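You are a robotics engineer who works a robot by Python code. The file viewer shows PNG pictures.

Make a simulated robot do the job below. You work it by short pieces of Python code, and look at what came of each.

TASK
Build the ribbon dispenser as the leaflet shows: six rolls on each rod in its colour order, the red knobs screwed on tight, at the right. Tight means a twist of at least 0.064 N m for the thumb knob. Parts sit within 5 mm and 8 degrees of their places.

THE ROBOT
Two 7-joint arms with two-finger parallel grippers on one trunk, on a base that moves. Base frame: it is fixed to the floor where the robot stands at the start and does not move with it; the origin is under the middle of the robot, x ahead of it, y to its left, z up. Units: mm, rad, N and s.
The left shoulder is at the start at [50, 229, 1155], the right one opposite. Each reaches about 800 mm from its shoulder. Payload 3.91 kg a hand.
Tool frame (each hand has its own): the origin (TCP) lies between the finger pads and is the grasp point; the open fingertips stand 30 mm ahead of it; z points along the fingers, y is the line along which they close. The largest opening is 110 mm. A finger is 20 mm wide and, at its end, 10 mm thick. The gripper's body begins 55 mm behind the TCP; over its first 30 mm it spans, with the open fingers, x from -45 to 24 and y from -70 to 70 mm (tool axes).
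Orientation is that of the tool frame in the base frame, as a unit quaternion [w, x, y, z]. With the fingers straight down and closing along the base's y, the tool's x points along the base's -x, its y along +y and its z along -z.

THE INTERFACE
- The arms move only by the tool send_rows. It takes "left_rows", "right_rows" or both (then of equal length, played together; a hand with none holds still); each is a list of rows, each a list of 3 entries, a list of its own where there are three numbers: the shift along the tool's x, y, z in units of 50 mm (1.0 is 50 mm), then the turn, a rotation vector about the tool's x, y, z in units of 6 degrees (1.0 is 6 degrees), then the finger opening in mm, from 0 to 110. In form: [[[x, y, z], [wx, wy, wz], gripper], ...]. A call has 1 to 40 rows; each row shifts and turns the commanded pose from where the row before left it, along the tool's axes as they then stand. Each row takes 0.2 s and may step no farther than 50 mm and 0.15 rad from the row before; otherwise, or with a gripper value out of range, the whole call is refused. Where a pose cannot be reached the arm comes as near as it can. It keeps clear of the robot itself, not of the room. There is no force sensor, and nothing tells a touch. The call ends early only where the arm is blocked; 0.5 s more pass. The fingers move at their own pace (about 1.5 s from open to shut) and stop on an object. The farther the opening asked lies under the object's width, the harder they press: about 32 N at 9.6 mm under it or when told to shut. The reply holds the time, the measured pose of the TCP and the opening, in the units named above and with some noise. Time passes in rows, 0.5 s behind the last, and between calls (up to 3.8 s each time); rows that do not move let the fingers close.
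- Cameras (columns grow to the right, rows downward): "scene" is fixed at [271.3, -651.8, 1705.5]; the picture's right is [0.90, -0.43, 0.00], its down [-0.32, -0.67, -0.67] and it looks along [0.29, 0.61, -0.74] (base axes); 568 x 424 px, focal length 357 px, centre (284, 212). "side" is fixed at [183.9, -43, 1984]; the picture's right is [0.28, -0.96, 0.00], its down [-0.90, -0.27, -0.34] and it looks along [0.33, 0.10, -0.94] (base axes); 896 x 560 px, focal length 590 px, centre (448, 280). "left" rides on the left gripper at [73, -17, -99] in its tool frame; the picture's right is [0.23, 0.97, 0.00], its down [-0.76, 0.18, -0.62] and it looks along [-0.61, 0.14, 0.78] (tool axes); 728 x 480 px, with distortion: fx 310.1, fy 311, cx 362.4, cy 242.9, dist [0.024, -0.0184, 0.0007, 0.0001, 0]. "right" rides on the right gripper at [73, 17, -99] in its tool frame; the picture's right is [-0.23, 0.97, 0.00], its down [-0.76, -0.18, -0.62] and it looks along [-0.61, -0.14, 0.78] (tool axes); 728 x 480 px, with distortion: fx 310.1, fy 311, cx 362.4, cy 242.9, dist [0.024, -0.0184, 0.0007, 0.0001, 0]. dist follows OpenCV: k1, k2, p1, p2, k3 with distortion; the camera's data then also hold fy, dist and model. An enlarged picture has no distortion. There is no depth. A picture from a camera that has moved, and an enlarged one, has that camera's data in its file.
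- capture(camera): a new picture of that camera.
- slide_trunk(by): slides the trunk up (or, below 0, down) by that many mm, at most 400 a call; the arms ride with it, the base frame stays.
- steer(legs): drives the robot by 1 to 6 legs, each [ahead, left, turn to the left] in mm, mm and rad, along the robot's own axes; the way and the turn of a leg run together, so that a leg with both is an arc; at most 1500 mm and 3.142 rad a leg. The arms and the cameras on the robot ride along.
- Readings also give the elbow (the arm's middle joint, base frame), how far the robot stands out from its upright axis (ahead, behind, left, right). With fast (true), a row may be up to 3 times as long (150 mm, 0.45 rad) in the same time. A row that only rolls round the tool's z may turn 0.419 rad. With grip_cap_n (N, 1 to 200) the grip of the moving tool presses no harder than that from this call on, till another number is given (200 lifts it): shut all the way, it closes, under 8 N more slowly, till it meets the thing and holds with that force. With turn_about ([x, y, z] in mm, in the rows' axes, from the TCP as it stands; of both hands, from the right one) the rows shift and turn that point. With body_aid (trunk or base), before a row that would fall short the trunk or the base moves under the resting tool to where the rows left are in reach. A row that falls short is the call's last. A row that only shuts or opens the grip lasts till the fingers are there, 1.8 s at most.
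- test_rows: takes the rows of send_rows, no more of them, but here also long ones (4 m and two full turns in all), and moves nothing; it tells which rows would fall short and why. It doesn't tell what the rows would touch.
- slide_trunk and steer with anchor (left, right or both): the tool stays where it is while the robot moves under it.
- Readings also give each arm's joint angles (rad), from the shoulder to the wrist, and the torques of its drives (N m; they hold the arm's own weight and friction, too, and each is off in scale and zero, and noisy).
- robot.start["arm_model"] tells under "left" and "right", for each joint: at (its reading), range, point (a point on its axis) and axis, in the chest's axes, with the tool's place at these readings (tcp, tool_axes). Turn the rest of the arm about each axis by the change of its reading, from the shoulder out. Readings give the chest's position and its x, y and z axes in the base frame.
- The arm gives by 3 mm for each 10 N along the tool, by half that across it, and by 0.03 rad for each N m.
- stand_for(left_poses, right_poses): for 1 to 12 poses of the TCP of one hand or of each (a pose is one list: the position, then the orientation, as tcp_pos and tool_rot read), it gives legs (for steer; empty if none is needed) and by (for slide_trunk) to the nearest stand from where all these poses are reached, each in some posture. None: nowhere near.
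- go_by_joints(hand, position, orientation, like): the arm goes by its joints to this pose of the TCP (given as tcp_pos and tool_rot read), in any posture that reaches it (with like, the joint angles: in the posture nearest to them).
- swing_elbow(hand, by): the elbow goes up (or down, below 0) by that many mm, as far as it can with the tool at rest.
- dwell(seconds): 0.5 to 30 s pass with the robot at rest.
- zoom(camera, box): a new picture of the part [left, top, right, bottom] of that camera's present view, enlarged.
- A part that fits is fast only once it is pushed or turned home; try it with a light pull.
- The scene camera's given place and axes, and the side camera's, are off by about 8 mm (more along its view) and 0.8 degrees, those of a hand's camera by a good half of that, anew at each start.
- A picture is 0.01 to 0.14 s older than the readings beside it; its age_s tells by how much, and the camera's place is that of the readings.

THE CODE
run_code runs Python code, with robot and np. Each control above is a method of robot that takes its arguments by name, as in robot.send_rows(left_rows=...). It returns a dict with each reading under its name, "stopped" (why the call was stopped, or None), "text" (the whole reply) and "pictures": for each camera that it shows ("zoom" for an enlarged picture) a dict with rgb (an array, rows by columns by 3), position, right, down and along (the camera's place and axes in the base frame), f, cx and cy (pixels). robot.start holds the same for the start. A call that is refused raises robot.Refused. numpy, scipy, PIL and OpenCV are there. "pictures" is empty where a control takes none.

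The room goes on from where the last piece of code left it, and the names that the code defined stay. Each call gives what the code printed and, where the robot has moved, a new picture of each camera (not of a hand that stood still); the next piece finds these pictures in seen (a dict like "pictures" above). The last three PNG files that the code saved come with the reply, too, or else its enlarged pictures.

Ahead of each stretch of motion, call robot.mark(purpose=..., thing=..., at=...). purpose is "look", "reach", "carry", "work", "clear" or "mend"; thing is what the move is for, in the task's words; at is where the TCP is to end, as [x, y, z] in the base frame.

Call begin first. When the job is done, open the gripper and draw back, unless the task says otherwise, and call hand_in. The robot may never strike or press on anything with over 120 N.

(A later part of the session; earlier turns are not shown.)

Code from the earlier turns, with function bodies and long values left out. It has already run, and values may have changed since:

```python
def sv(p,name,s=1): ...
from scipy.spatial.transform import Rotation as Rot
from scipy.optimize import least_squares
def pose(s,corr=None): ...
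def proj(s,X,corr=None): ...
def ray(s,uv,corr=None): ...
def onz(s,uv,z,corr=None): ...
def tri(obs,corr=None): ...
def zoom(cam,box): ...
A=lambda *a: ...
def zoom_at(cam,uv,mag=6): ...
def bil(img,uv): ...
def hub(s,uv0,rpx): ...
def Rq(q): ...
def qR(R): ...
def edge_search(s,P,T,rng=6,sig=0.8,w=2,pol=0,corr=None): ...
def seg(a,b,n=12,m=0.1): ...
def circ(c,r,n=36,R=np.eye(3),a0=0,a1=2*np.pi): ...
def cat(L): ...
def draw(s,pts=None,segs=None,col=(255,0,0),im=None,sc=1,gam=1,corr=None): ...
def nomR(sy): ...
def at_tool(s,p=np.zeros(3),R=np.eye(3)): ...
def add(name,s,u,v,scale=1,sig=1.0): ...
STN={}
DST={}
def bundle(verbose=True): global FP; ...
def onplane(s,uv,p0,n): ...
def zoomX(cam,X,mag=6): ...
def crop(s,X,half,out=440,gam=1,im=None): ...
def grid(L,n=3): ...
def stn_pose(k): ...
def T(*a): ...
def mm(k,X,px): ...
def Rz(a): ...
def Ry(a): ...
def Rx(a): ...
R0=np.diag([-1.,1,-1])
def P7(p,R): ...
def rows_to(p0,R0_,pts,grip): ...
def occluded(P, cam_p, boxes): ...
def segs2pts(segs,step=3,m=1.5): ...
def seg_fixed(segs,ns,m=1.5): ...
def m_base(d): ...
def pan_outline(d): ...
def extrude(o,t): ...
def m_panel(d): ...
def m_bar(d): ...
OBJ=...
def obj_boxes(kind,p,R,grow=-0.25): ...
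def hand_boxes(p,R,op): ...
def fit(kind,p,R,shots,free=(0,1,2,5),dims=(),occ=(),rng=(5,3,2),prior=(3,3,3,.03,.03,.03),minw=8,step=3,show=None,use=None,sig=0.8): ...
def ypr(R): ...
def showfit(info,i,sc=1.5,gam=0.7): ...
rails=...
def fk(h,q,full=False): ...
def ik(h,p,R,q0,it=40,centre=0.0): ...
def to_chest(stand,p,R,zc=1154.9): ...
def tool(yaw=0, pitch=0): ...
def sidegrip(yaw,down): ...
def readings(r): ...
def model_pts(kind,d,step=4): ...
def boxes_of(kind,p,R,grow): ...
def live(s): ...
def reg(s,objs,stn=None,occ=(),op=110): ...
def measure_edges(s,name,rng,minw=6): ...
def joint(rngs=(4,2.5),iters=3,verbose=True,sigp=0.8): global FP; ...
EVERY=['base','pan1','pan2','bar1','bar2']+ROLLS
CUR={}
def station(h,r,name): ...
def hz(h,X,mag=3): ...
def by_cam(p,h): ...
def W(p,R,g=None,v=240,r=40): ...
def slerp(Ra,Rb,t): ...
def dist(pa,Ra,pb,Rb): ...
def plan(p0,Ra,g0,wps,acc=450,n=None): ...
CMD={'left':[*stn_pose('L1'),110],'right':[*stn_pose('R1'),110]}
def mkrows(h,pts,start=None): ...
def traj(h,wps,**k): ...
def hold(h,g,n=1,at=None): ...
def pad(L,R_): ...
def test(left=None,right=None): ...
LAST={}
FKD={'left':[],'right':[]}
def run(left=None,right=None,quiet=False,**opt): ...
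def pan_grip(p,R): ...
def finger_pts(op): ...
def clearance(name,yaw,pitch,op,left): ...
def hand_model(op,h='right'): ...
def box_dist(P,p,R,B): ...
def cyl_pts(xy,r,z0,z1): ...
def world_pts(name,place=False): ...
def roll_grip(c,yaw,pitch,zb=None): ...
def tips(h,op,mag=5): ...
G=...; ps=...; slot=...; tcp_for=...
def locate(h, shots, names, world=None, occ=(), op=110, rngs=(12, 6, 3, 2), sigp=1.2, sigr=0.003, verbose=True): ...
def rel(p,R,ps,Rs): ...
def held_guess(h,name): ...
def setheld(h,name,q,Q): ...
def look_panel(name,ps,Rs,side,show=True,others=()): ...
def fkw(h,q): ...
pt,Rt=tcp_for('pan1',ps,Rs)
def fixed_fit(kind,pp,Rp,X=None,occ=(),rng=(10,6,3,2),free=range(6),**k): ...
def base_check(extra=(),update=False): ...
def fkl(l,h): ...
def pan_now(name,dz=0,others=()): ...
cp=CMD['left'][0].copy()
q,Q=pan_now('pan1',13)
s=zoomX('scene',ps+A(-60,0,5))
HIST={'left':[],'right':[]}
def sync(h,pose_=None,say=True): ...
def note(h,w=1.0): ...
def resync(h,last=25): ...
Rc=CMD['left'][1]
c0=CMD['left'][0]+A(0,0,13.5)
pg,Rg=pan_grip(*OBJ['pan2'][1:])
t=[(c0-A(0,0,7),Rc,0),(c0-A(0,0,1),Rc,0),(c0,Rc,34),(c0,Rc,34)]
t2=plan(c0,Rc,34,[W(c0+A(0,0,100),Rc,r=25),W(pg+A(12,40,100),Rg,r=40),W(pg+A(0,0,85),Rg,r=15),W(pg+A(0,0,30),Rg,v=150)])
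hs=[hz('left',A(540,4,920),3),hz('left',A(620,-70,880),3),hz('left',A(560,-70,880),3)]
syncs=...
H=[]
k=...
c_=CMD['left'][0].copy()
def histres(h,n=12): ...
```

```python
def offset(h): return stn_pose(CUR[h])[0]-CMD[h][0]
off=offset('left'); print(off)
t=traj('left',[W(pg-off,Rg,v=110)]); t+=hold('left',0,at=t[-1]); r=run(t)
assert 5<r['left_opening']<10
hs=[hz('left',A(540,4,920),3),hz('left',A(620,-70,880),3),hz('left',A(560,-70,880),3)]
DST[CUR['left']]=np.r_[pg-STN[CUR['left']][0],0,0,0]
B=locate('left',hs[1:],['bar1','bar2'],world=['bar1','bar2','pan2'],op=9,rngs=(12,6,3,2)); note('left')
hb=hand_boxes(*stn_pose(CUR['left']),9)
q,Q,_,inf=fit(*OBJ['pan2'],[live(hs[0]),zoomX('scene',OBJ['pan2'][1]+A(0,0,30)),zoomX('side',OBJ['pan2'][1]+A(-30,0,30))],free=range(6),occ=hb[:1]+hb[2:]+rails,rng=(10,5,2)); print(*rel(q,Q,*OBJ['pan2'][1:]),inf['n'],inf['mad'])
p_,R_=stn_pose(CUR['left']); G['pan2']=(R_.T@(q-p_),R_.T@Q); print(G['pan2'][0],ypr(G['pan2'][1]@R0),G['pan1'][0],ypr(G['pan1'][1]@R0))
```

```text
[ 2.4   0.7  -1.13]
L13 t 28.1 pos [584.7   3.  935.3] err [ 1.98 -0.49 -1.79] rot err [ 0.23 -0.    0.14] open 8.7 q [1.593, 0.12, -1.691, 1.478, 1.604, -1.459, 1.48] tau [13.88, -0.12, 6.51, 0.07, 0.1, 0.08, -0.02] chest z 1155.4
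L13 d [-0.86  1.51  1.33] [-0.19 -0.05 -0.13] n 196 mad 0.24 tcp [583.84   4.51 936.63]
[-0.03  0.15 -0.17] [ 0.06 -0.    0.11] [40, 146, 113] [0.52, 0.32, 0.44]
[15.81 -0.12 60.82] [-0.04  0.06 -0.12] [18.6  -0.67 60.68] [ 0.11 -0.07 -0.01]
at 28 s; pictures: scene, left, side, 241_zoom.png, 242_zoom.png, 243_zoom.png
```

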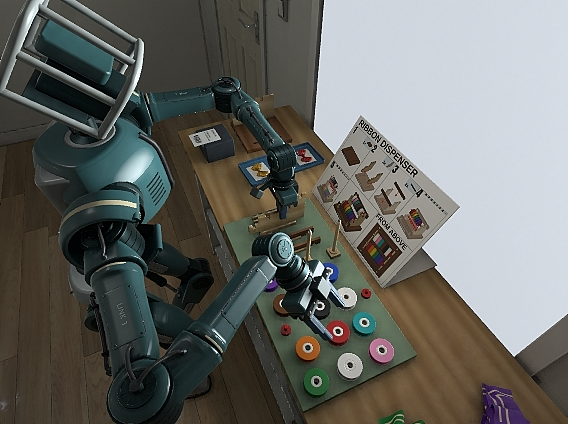

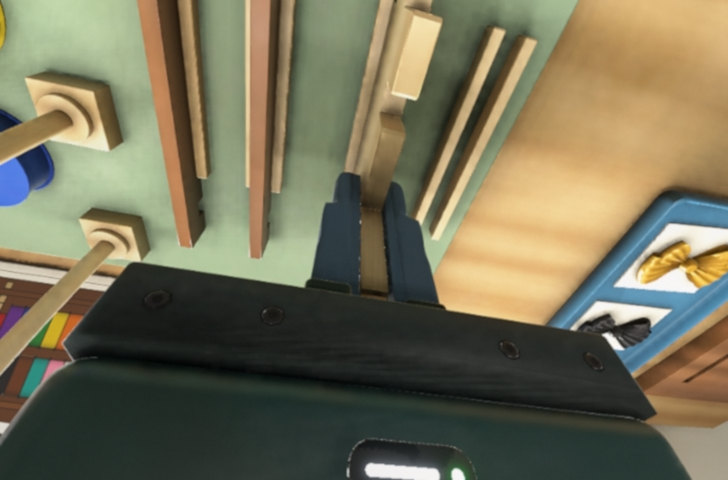

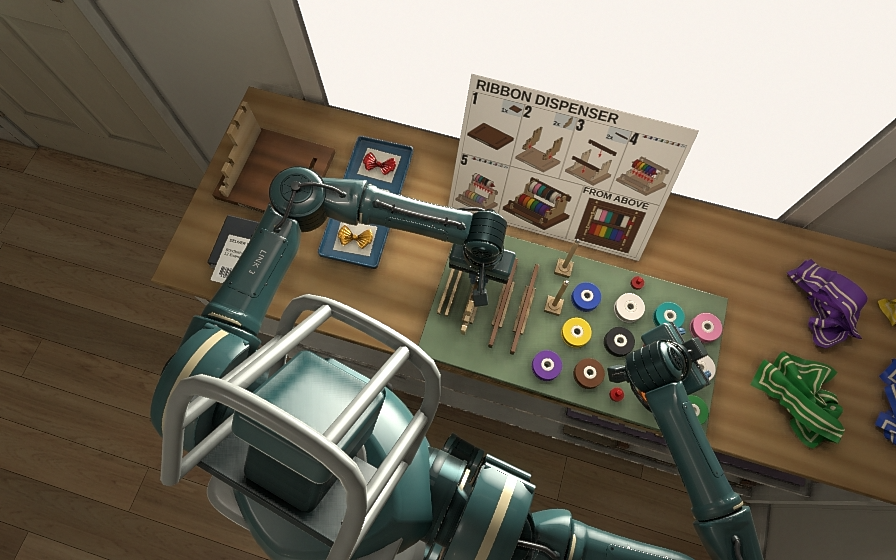

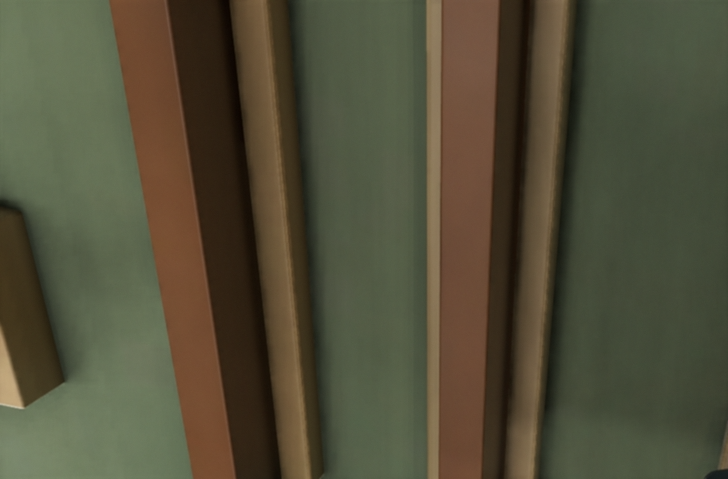

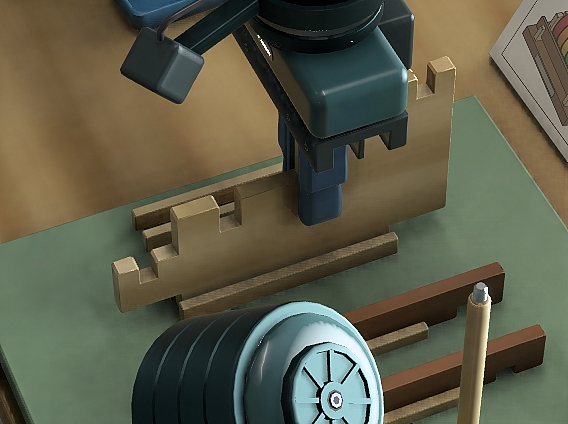

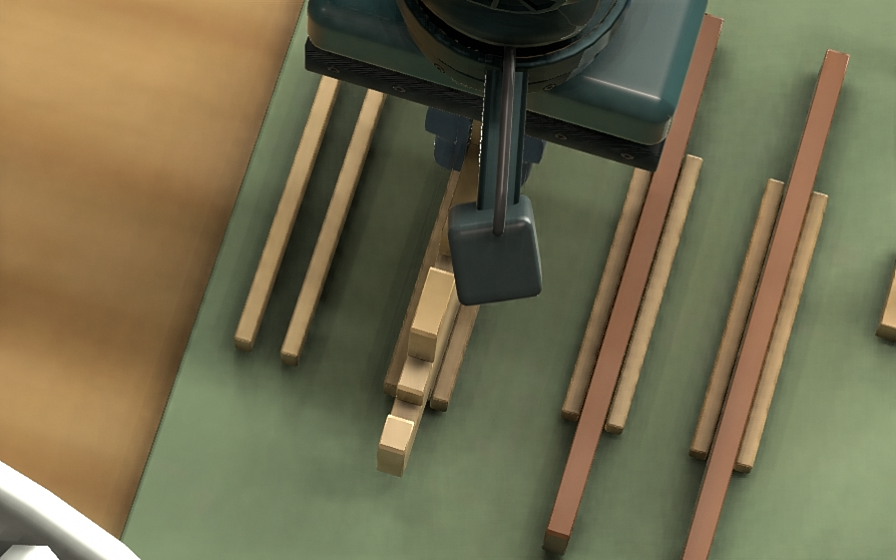

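```python
_,pb_,Rb_=OBJ['base']; OBJ['base']=('base',pb_+Rb_@A(-0.26,0.08,0),Rb_@Rz(0.14))
resync('left')
ps,Rs=slot(-1); pt,Rt=tcp_for('pan2',ps,Rs); c0=CMD['left'][0]
robot.mark(purpose='carry',thing='side panel',at=pt.round(1).tolist())
t=traj('left',[W(c0+A(0,0,65),CMD['left'][1],r=40,v=200),W(A(712,290,1000),Rt,r=130),W(pt+A(0,0,66),Rt,r=40),W(pt+A(0,0,20.5),Rt,v=110)])
r=run(t)
def hover_panel(name,side,others=()):
    pp,Rp=CMD['left'][0]+CMD['left'][1]@G[name][0],CMD['left'][1]@G[name][1]
    hb=hand_boxes(*CMD['left'][:2],9); bb=obj_boxes(*OBJ['base'],-0.3)
    q,Q,_,inf=fixed_fit('panel',pp,Rp,pp+A(0,0,30),hb+bb,rng=(14,8,4,2)); print('fixed',*rel(q,Q,ps,Rs),inf['n'],inf['mad'])
    sv(showfit(inf,0),'a.png'); sv(showfit(inf,1,2.2),'b.png')
    pg_,Rg_=q-Q@G[name][1].T@G[name][0],Q@G[name][1].T
    DST[CUR['left']]=np.r_[pg_-STN[CUR['left']][0],Rot.from_matrix(Rg_@STN[CUR['left']][1].T).as_rotvec()]
    hs=[hz('left',ps+A(15,-147*side,0),3),hz('left',A(815,505,859),3),hz('left',A(790,400,859),3),hz('left',ps+A(-15,-4,0),4)]
    B=locate('left',hs,['base'],occ=obj_boxes('panel',q,Q,1.0)+[b for o in others for b in obj_boxes(*OBJ[o],2)],op=9,rngs=(8,4,2),sigp=3); print('hand',*rel(*held_guess('left',name),ps,Rs))
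    sv(hs[3],'c.png',1.5)
    return (q,Q),held_guess('left',name)
e1,e2=hover_panel('pan2',-1,['pan1']); note('left')
```

```text
L14 t 31.5 pos [741.5 431.8 939.2] err [ 1.99  0.77 -1.69] rot err [ 0.12 -0.06  0.15] open 8.6 q [1.602, 0.972, -1.714, 1.269, 1.625, -1.463, 0.419] tau [12.79, -0.8, 6.84, -0.47, 0.09, -0.03, -0.05] chest z 1156.6
fixed [ 0.11 -1.71 19.72] [-0.16 -0.16 -0.09] [177, 207] [0.22, 0.18]
L14 d [-0.88 -2.96 -0.51] [-0.09  0.   -0.04] n 45 mad 0.11 tcp [740.62 428.84 938.69]
hand [ 1.24 -2.15 18.29] [ 0.11 -0.06  0.04]
at 32 s; pictures: scene, left, side, a.png, b.png, c.png
```

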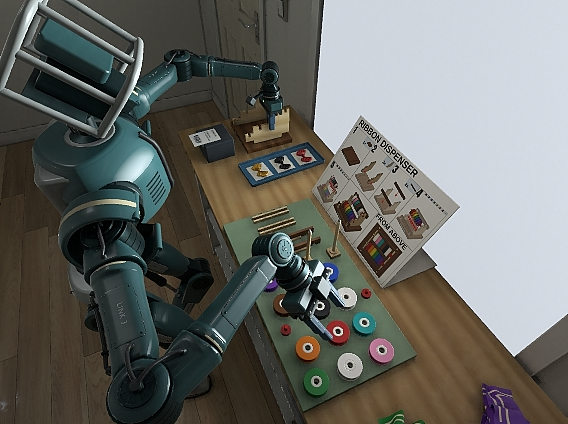

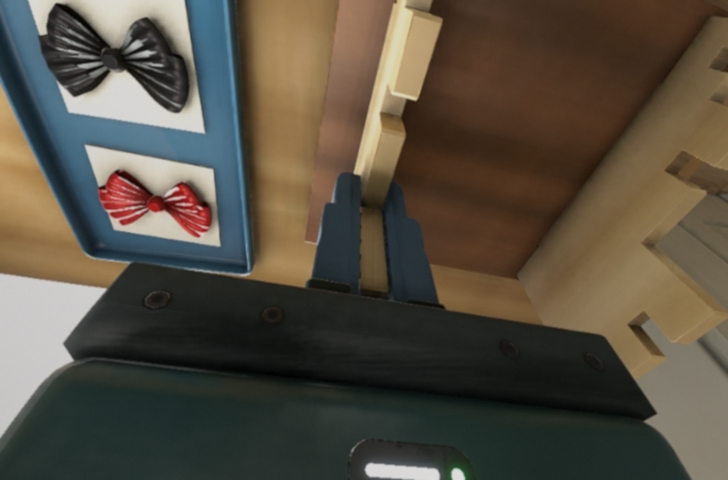

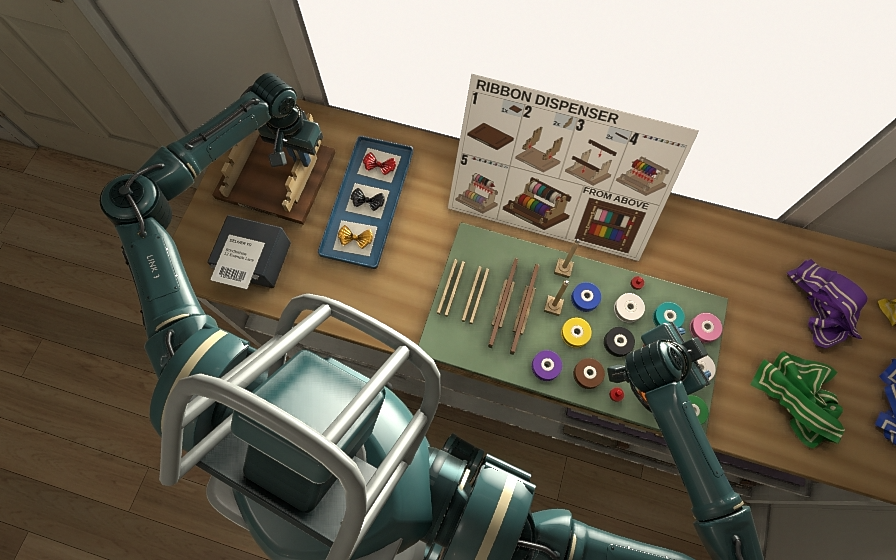

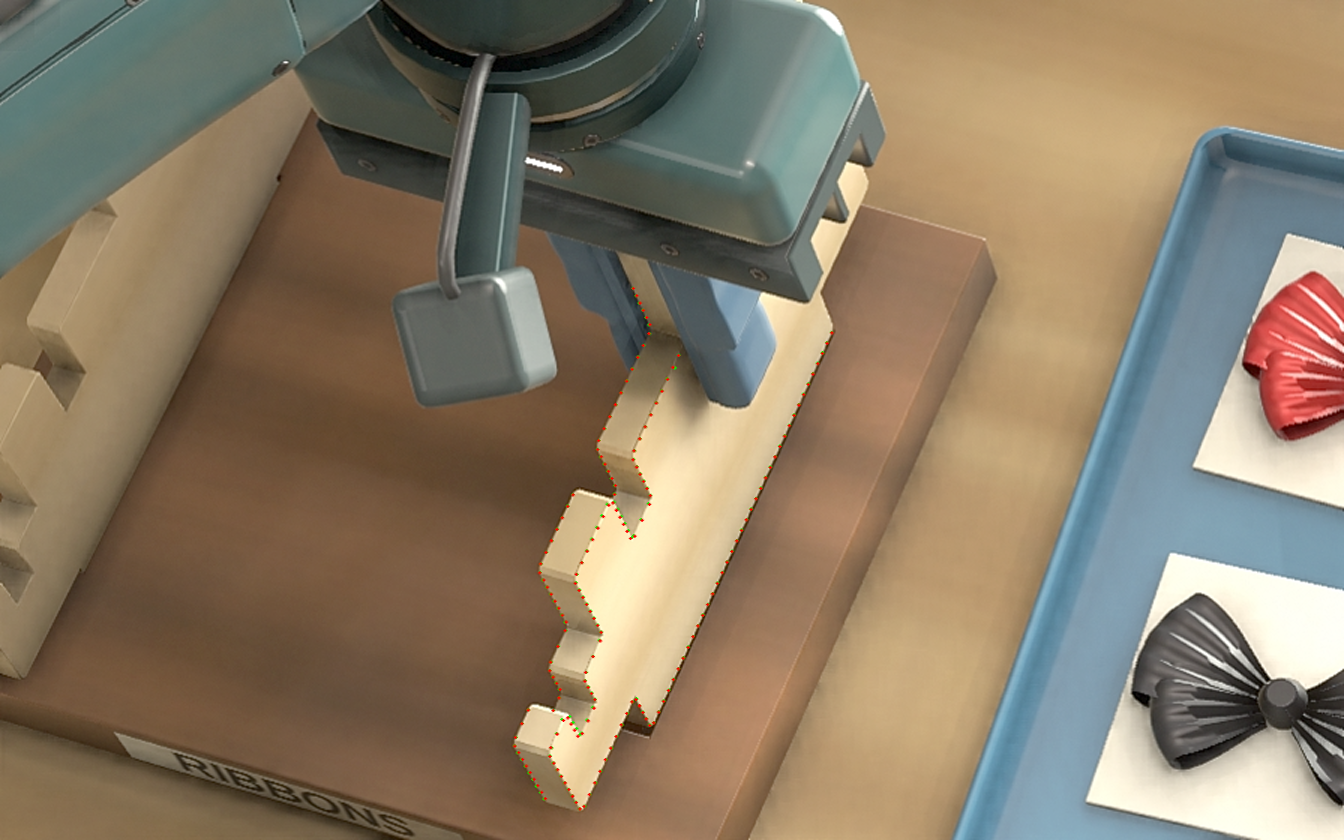

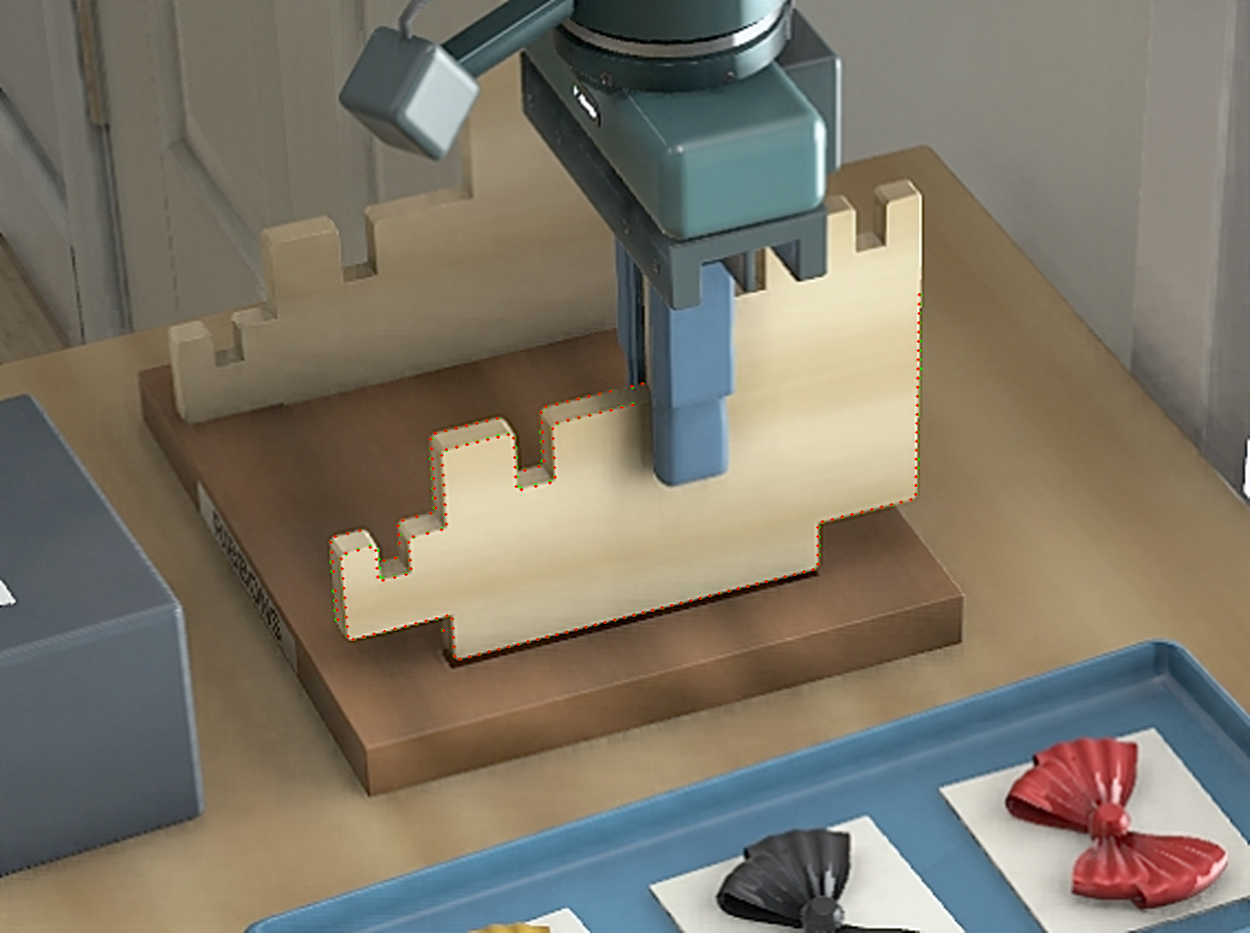

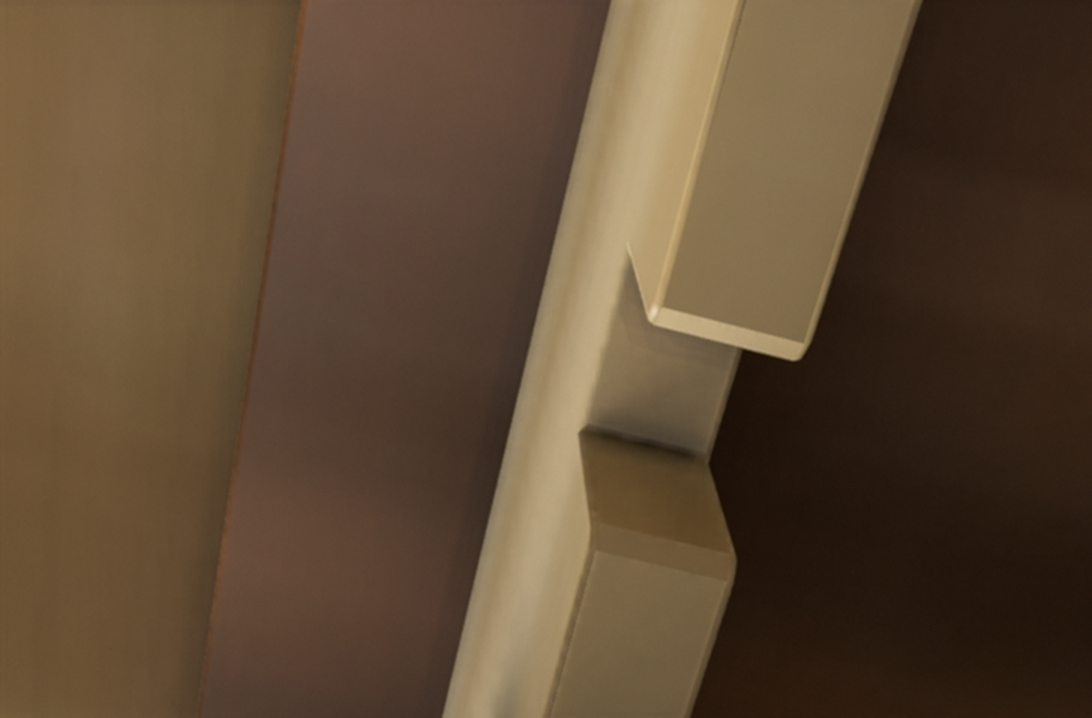

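```python
c0=CMD['left'][0].copy(); Rc=Rz(0.08)@CMD['left'][1]
r=run([(c0+Rs@A(x,y,z),Rc,0) for x,y,z in[(-0.3,1.2,-0.5),(-0.4,1.6,-2),(-0.4,1.8,-4),(-0.4,2.0,-5.5),(-0.4,2.1,-6.5)]])
q,Q=pan_now('pan2',0,['pan1'])
```

```text
L15 t 32.9 pos [740.7 433.6 933.1] err [ 1.53  0.46 -1.29] rot err [-0.22  0.17 -0.04] open 8.6 q [1.59, 0.976, -1.712, 1.264, 1.627, -1.452, 0.41] tau [12.41, -0.02, 6.11, -0.79, -0.31, -0.06, -0.05] chest z 1156.6
panel [-0.24  0.22 14.88] [-0.2  -0.16 -0.42] [138, 168] [0.26, 0.24]
base moved [-0.05  0.07  0.  ] [0.04 0.   0.  ] [279, 182, 293, 295] [0.19, 0.24, 0.32, 0.28]
at 33 s; pictures: scene, left, side, a.png
```

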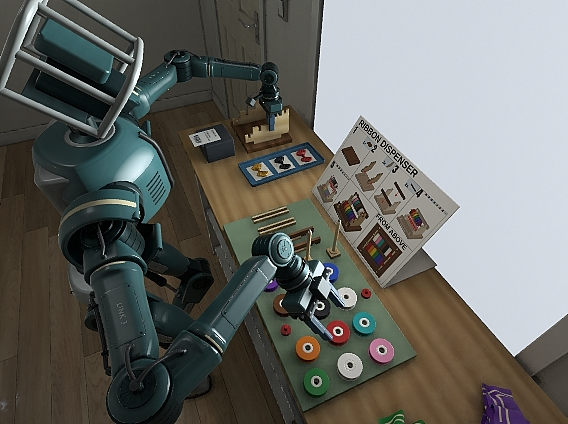

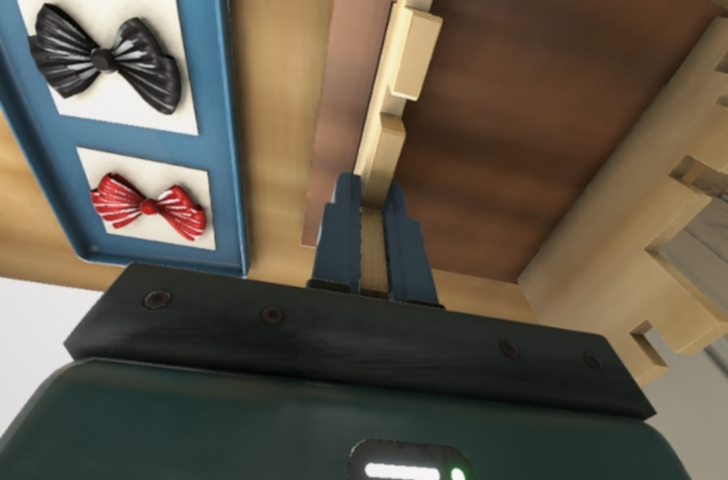

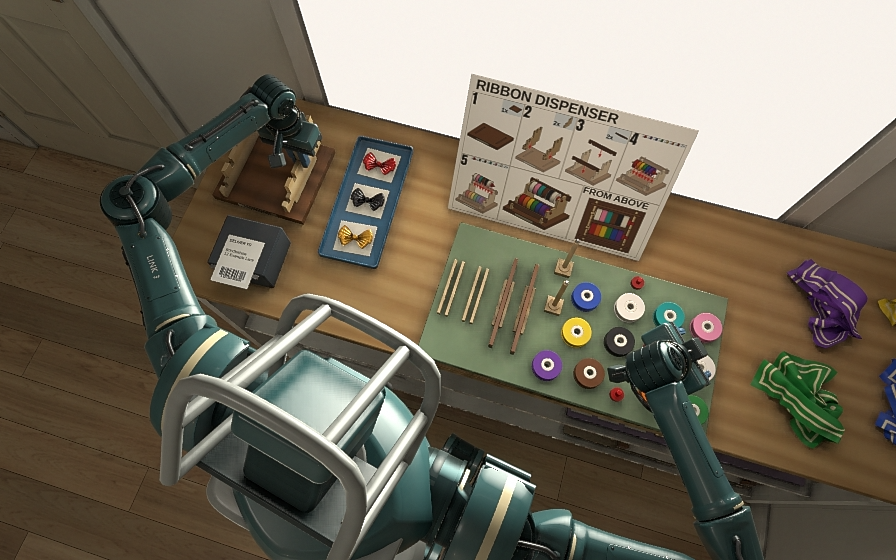

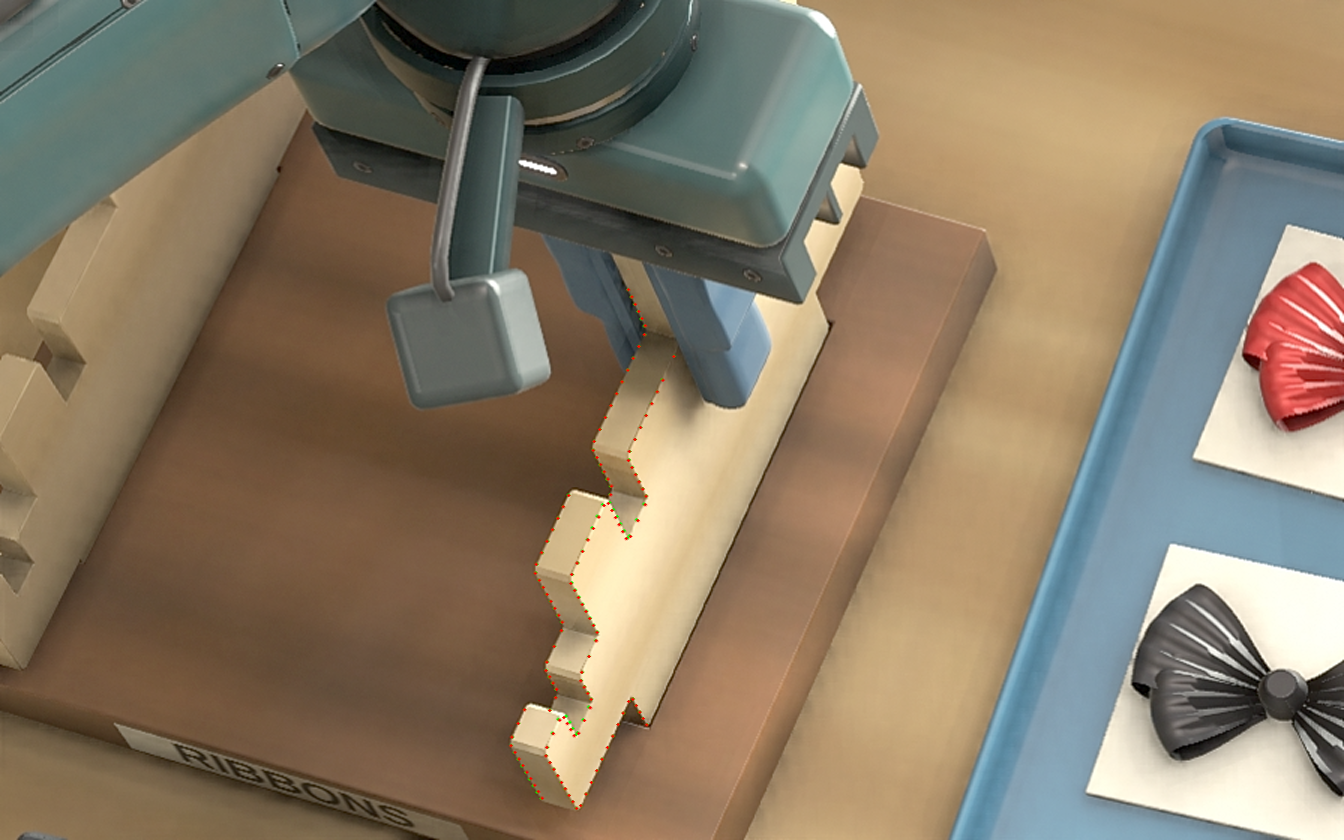

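```python
c0=CMD['left'][0].copy()
robot.mark(purpose='work',thing='side panel',at=(c0-A(0,0,14)).round(1).tolist())
r=run([(c0+Rs@A(0,-0.5,-z),Rc,0) for z in(2,6,11,16,20,22.5)])
q,Q=pan_now('pan2',9,['pan1'])
```

```text
L16 t 34.3 pos [738.8 433.2 919.3] err [-0.36  0.56  7.41] rot err [0.12 0.05 0.07] open 8.6 q [1.557, 0.965, -1.712, 1.255, 1.613, -1.426, 0.41] tau [5.3, -1.56, 2.26, 0.28, 0.2, 0.97, -0.01] chest z 1157.4
panel [-0.09 -0.51  0.86] [-0.27 -0.2  -0.04] [130, 147] [0.31, 0.18]
base moved [-0.04  0.19  0.  ] [0.05 0.   0.  ] [273, 181, 290, 288] [0.18, 0.22, 0.32, 0.32]
at 34 s; pictures: scene, left, side, a.png
```

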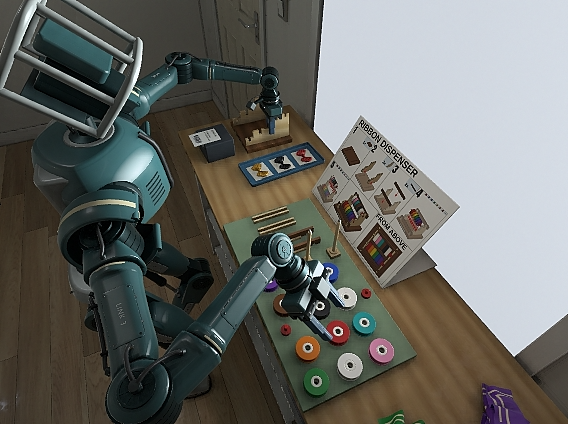

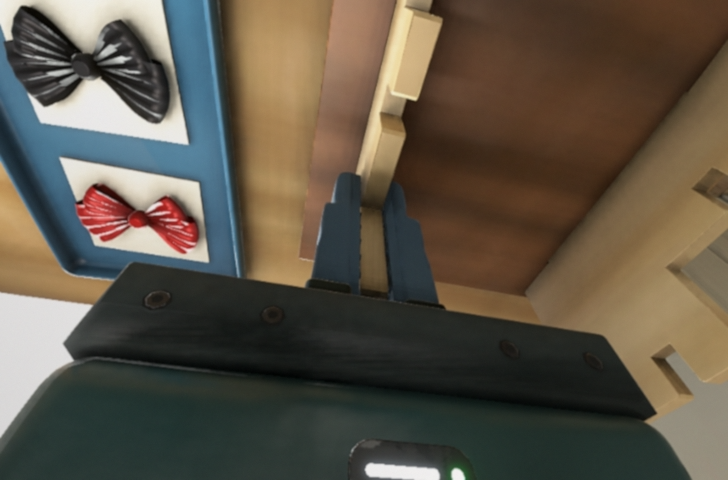

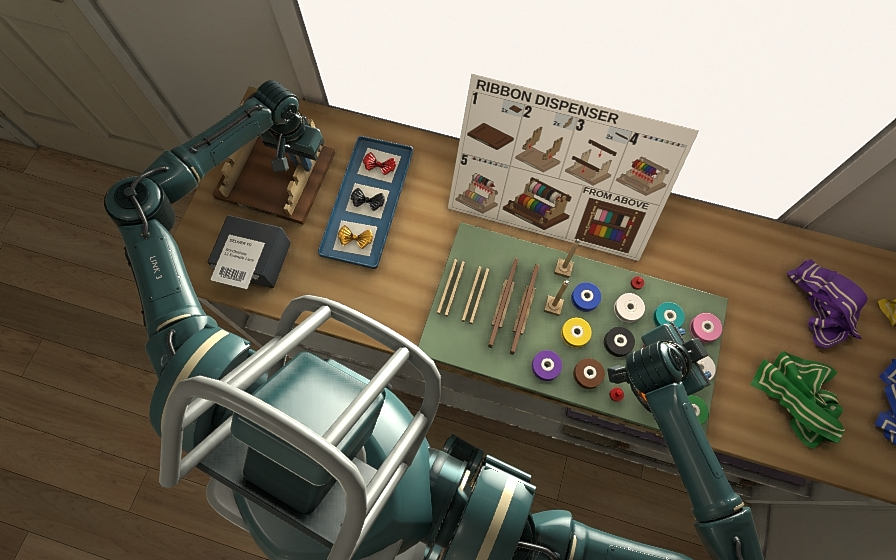

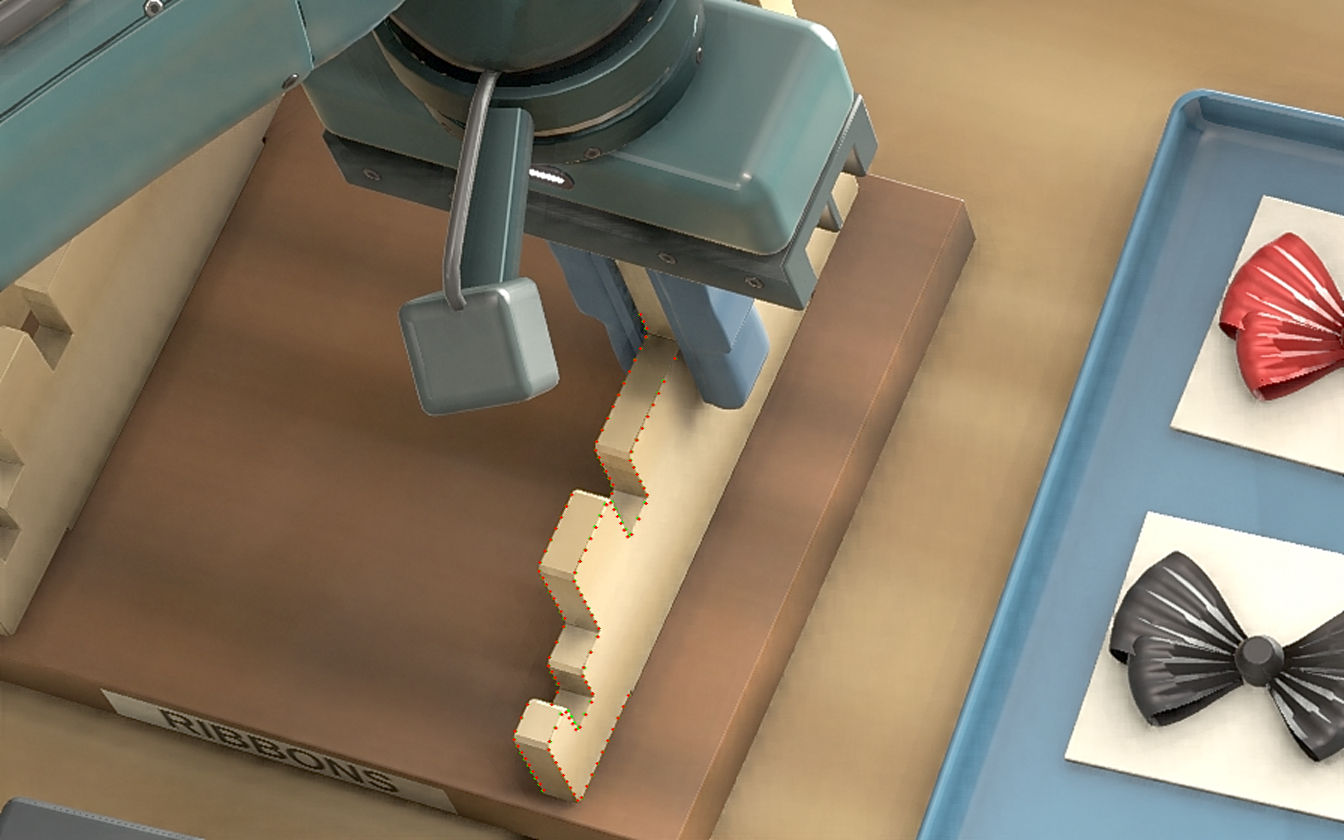

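```python
OBJ['pan2']=('panel',q,Q)
resync('left')
Rc=CMD['left'][1]; c0=CMD['left'][0]+A(0,0,8)
def bar_grip(name,dx=0): _,p,R=OBJ[name]; R_=Rz(ypr(R)[0]); return p+R_@A(dx,0,41.0),R_@R0
pg,Rg=bar_grip('bar1'); print(pg)
robot.mark(purpose='clear',thing='side panel',at=(c0+A(0,0,90)).round(1).tolist())
r=run([(c0-A(0,0,3),Rc,0),(c0,Rc,0),(c0,Rc,28),(c0,Rc,28)],quiet=True)
robot.mark(purpose='reach',thing='cross bar',at=pg.round(1).tolist())
r=run(traj('left',[W(c0+A(0,0,100),Rc,r=22),W(pg+A(40,150,110),Rg,r=100),W(pg+A(0,0,75),Rg,r=40),W(pg+A(0,0,22),Rg,v=150)]))
hs=[hz('left',A(620,-70,880),3),hz('left',A(540,-70,880),3),hz('left',A(600,-200,878),3)]
DST[CUR['left']]=np.r_[(CMD['left'][0]-STN[CUR['left']][0])*0.4,0,0,0]
B=locate('left',hs,['bar1','bar2','blue','yellow'],op=28,rngs=(20,12,6,3,2)); note('left'); print(offset('left'))
```

```text
[566.37 -52.93 900.9 ]
L18 t 39.3 pos [566.2 -52.  925.1] err [-0.17  0.93  2.2 ] rot err [ 0.11 -0.    0.03] open 27.7 q [1.567, -0.059, -1.7, 1.323, 1.6, -1.445, 1.506] tau [13.61, 0.53, 6.28, 0.27, 0.02, 0.16, 0.02] chest z 1154.9
L18 d [-0.37  0.47 -1.2 ] [-0.18 -0.01 -0.09] n 174 mad 0.21 tcp [565.83 -51.53 923.9 ]
[-0.55  1.4   0.99]
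at 39 s; pictures: scene, left, side, 271_zoom.png, 272_zoom.png, 273_zoom.png
```

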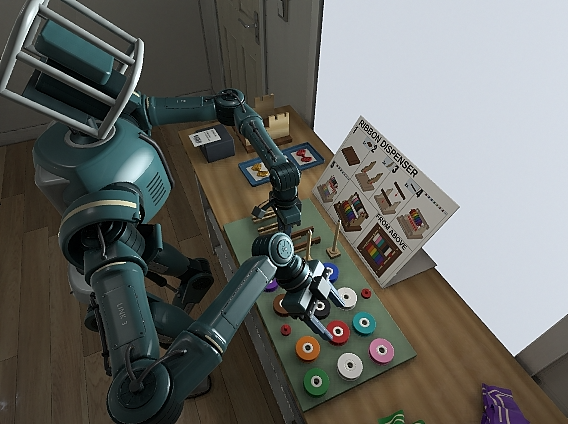

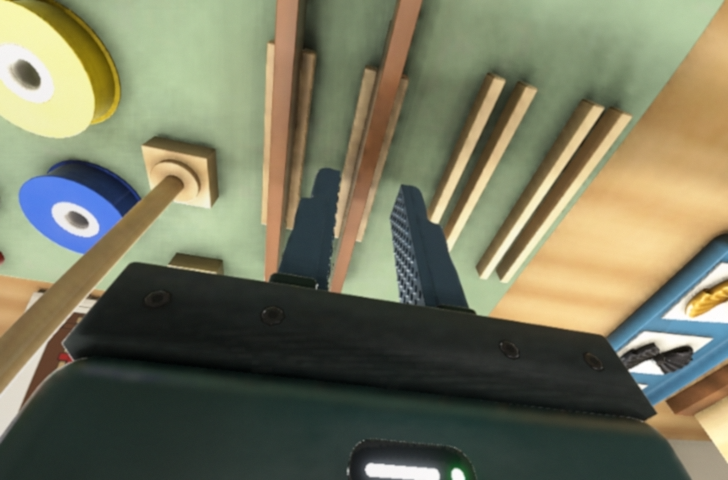

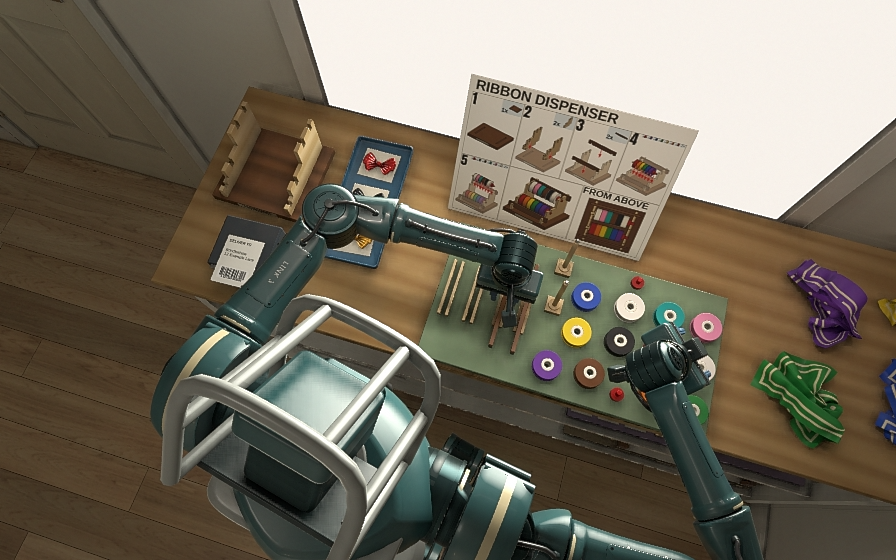

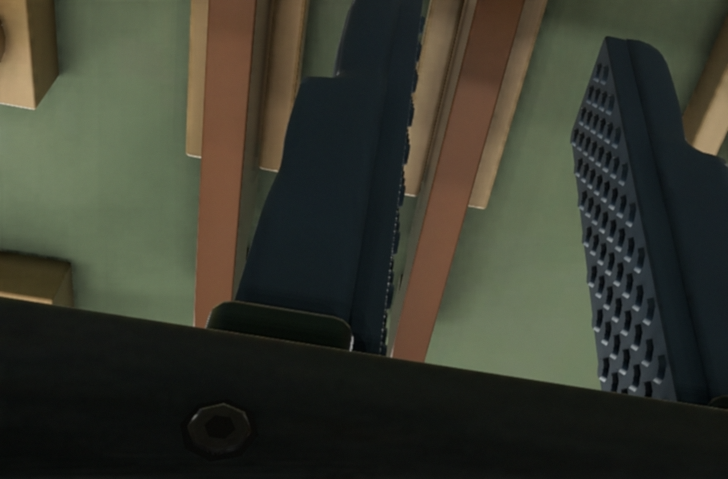

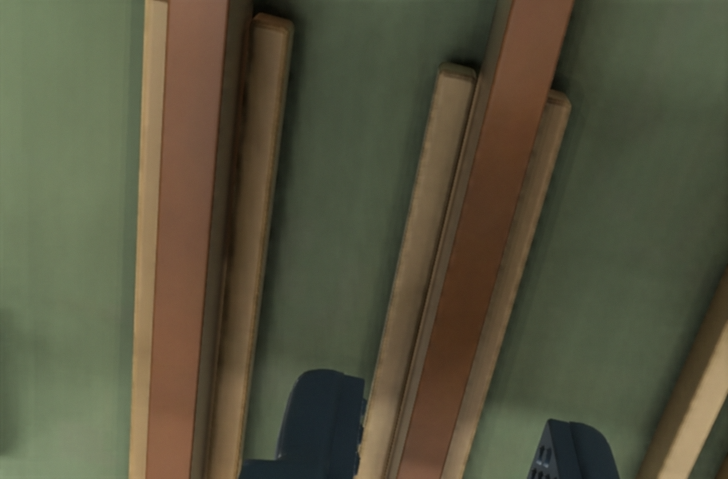

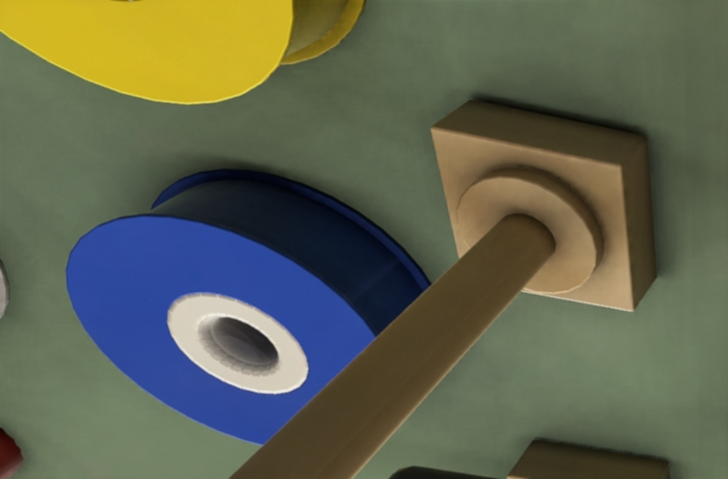

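```python
ASM={}
for k,X in {'L':A(727,578,900),'R':A(723,431,900),'M':A(725,505,880)}.items():
    for c in('side','scene'): ASM[k,c]=zoomX(c,X)
el=A(*LAST['left_elbow']); wr=CMD['left'][0]+A(0,0,190); sh_=A(235,330,1155)
def limb(a,b,r):
    d=b-a; L=np.linalg.norm(d); z=d/L; x=np.cross(z,[0,0,1]); x/=np.linalg.norm(x); return (a,np.stack([x,np.cross(z,x),z],1),A(-r,-r,-r),A(r,r,L+r))
armb=[limb(sh_,el,65),limb(el,wr,55)]
prn=[(A(540,462,843),Rz(-2),A(-55,-78,0),A(50,78,85))]
pb=obj_boxes(*OBJ['pan1'],1)+obj_boxes(*OBJ['pan2'],1)
q,Q,_,inf=fit(*OBJ['base'],list(ASM.values()),free=(0,1,5),occ=armb+pb+prn,rng=(5,3,2),minw=5); print('base',*rel(q,Q,*OBJ['base'][1:]),inf['n'],inf['mad']); OBJ['base']=('base',q,Q)
for nm,side,o in(('pan1',1,'pan2'),('pan2',-1,'pan1')):
    q,Q,_,inf=fit(*OBJ[nm],list(ASM.values()),free=(0,1,2,3,5),occ=armb+obj_boxes(*OBJ[o],1)+obj_boxes(*OBJ['base'],-0.3),rng=(6,3,2)); print(nm,*rel(q,Q,*slot(side)),inf['n'],inf['mad']); OBJ[nm]=('panel',q,Q)
sv(showfit(inf,4),'a.png')
off=offset('left')
t=traj('left',[W(pg-off,Rg,v=100)]); t+=hold('left',0,at=t[-1]); r=run(t)
assert 4<r['left_opening']<9
hs=[hz('left',A(620,-90,880),3),hz('left',A(520,-70,880),3),hz('left',A(600,-200,878),3)]
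DST[CUR['left']]=np.r_[pg-STN[CUR['left']][0],0,0,0]
B=locate('left',hs,['bar2','blue','yellow'],world=['bar1','bar2','blue','yellow'],op=8,rngs=(12,6,3,2)); note('left')
hb=hand_boxes(*stn_pose(CUR['left']),8)
q,Q,_,inf=fit(*OBJ['bar1'],[live(hs[0]),live(hs[1]),zoomX('side',A(490,-53,870)),zoomX('scene',A(640,-53,870))],free=range(6),occ=hb+rails,rng=(10,5,2)); print(*rel(q,Q,*OBJ['bar1'][1:]),inf['n'],inf['mad'])
p_,R_=stn_pose(CUR['left']); G['bar1']=(R_.T@(q-p_),R_.T@Q); print(G['bar1'][0],ypr(G['bar1'][1]@R0))
sv(showfit(inf,1),'b.png'); sv(showfit(inf,2),'c.png')
```

```text
base [0.03 0.11 0.  ] [0.05 0.   0.  ] [62, 4, 104, 4, 139, 4] [0.41, 0.32, 0.31, 0.32, 0.32, 0.43]
pan1 [-0.46  0.15  0.8 ] [-0.15 -0.05  0.1 ] [261, 94, 145, 60, 212, 91] [0.39, 0.29, 0.34, 0.39, 0.39, 0.36]
pan2 [ 0.26 -0.2   0.67] [-0.26 -0.2   0.08] [102, 82, 126, 83, 137, 83] [0.44, 0.27, 0.33, 0.28, 0.31, 0.26]
L19 t 41.0 pos [567.4 -53.4 899.6] err [ 0.48  0.92 -0.31] rot err [ 0.    0.   -0.09] open 6.8 q [1.524, -0.073, -1.735, 1.293, 1.571, -1.405, 1.496] tau [13.6, -0.35, 6.44, 0.05, 0.08, 0.02, 0.02] chest z 1157.3
L19 d [-0.01  0.29  1.42] [-0.06 -0.02  0.  ] n 74 mad 0.12 tcp [567.39 -53.11 901.02]
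[-0.21 -0.67 -0.48] [-0.22 -0.43 -0.8 ] [0, 37, 87, 35] [None, 0.43, 0.34, 0.74]
[ 1.25 -0.47 41.6 ] [ 0.14 -0.39  0.43]
at 41 s; pictures: scene, left, side, a.png, b.png, c.png
```

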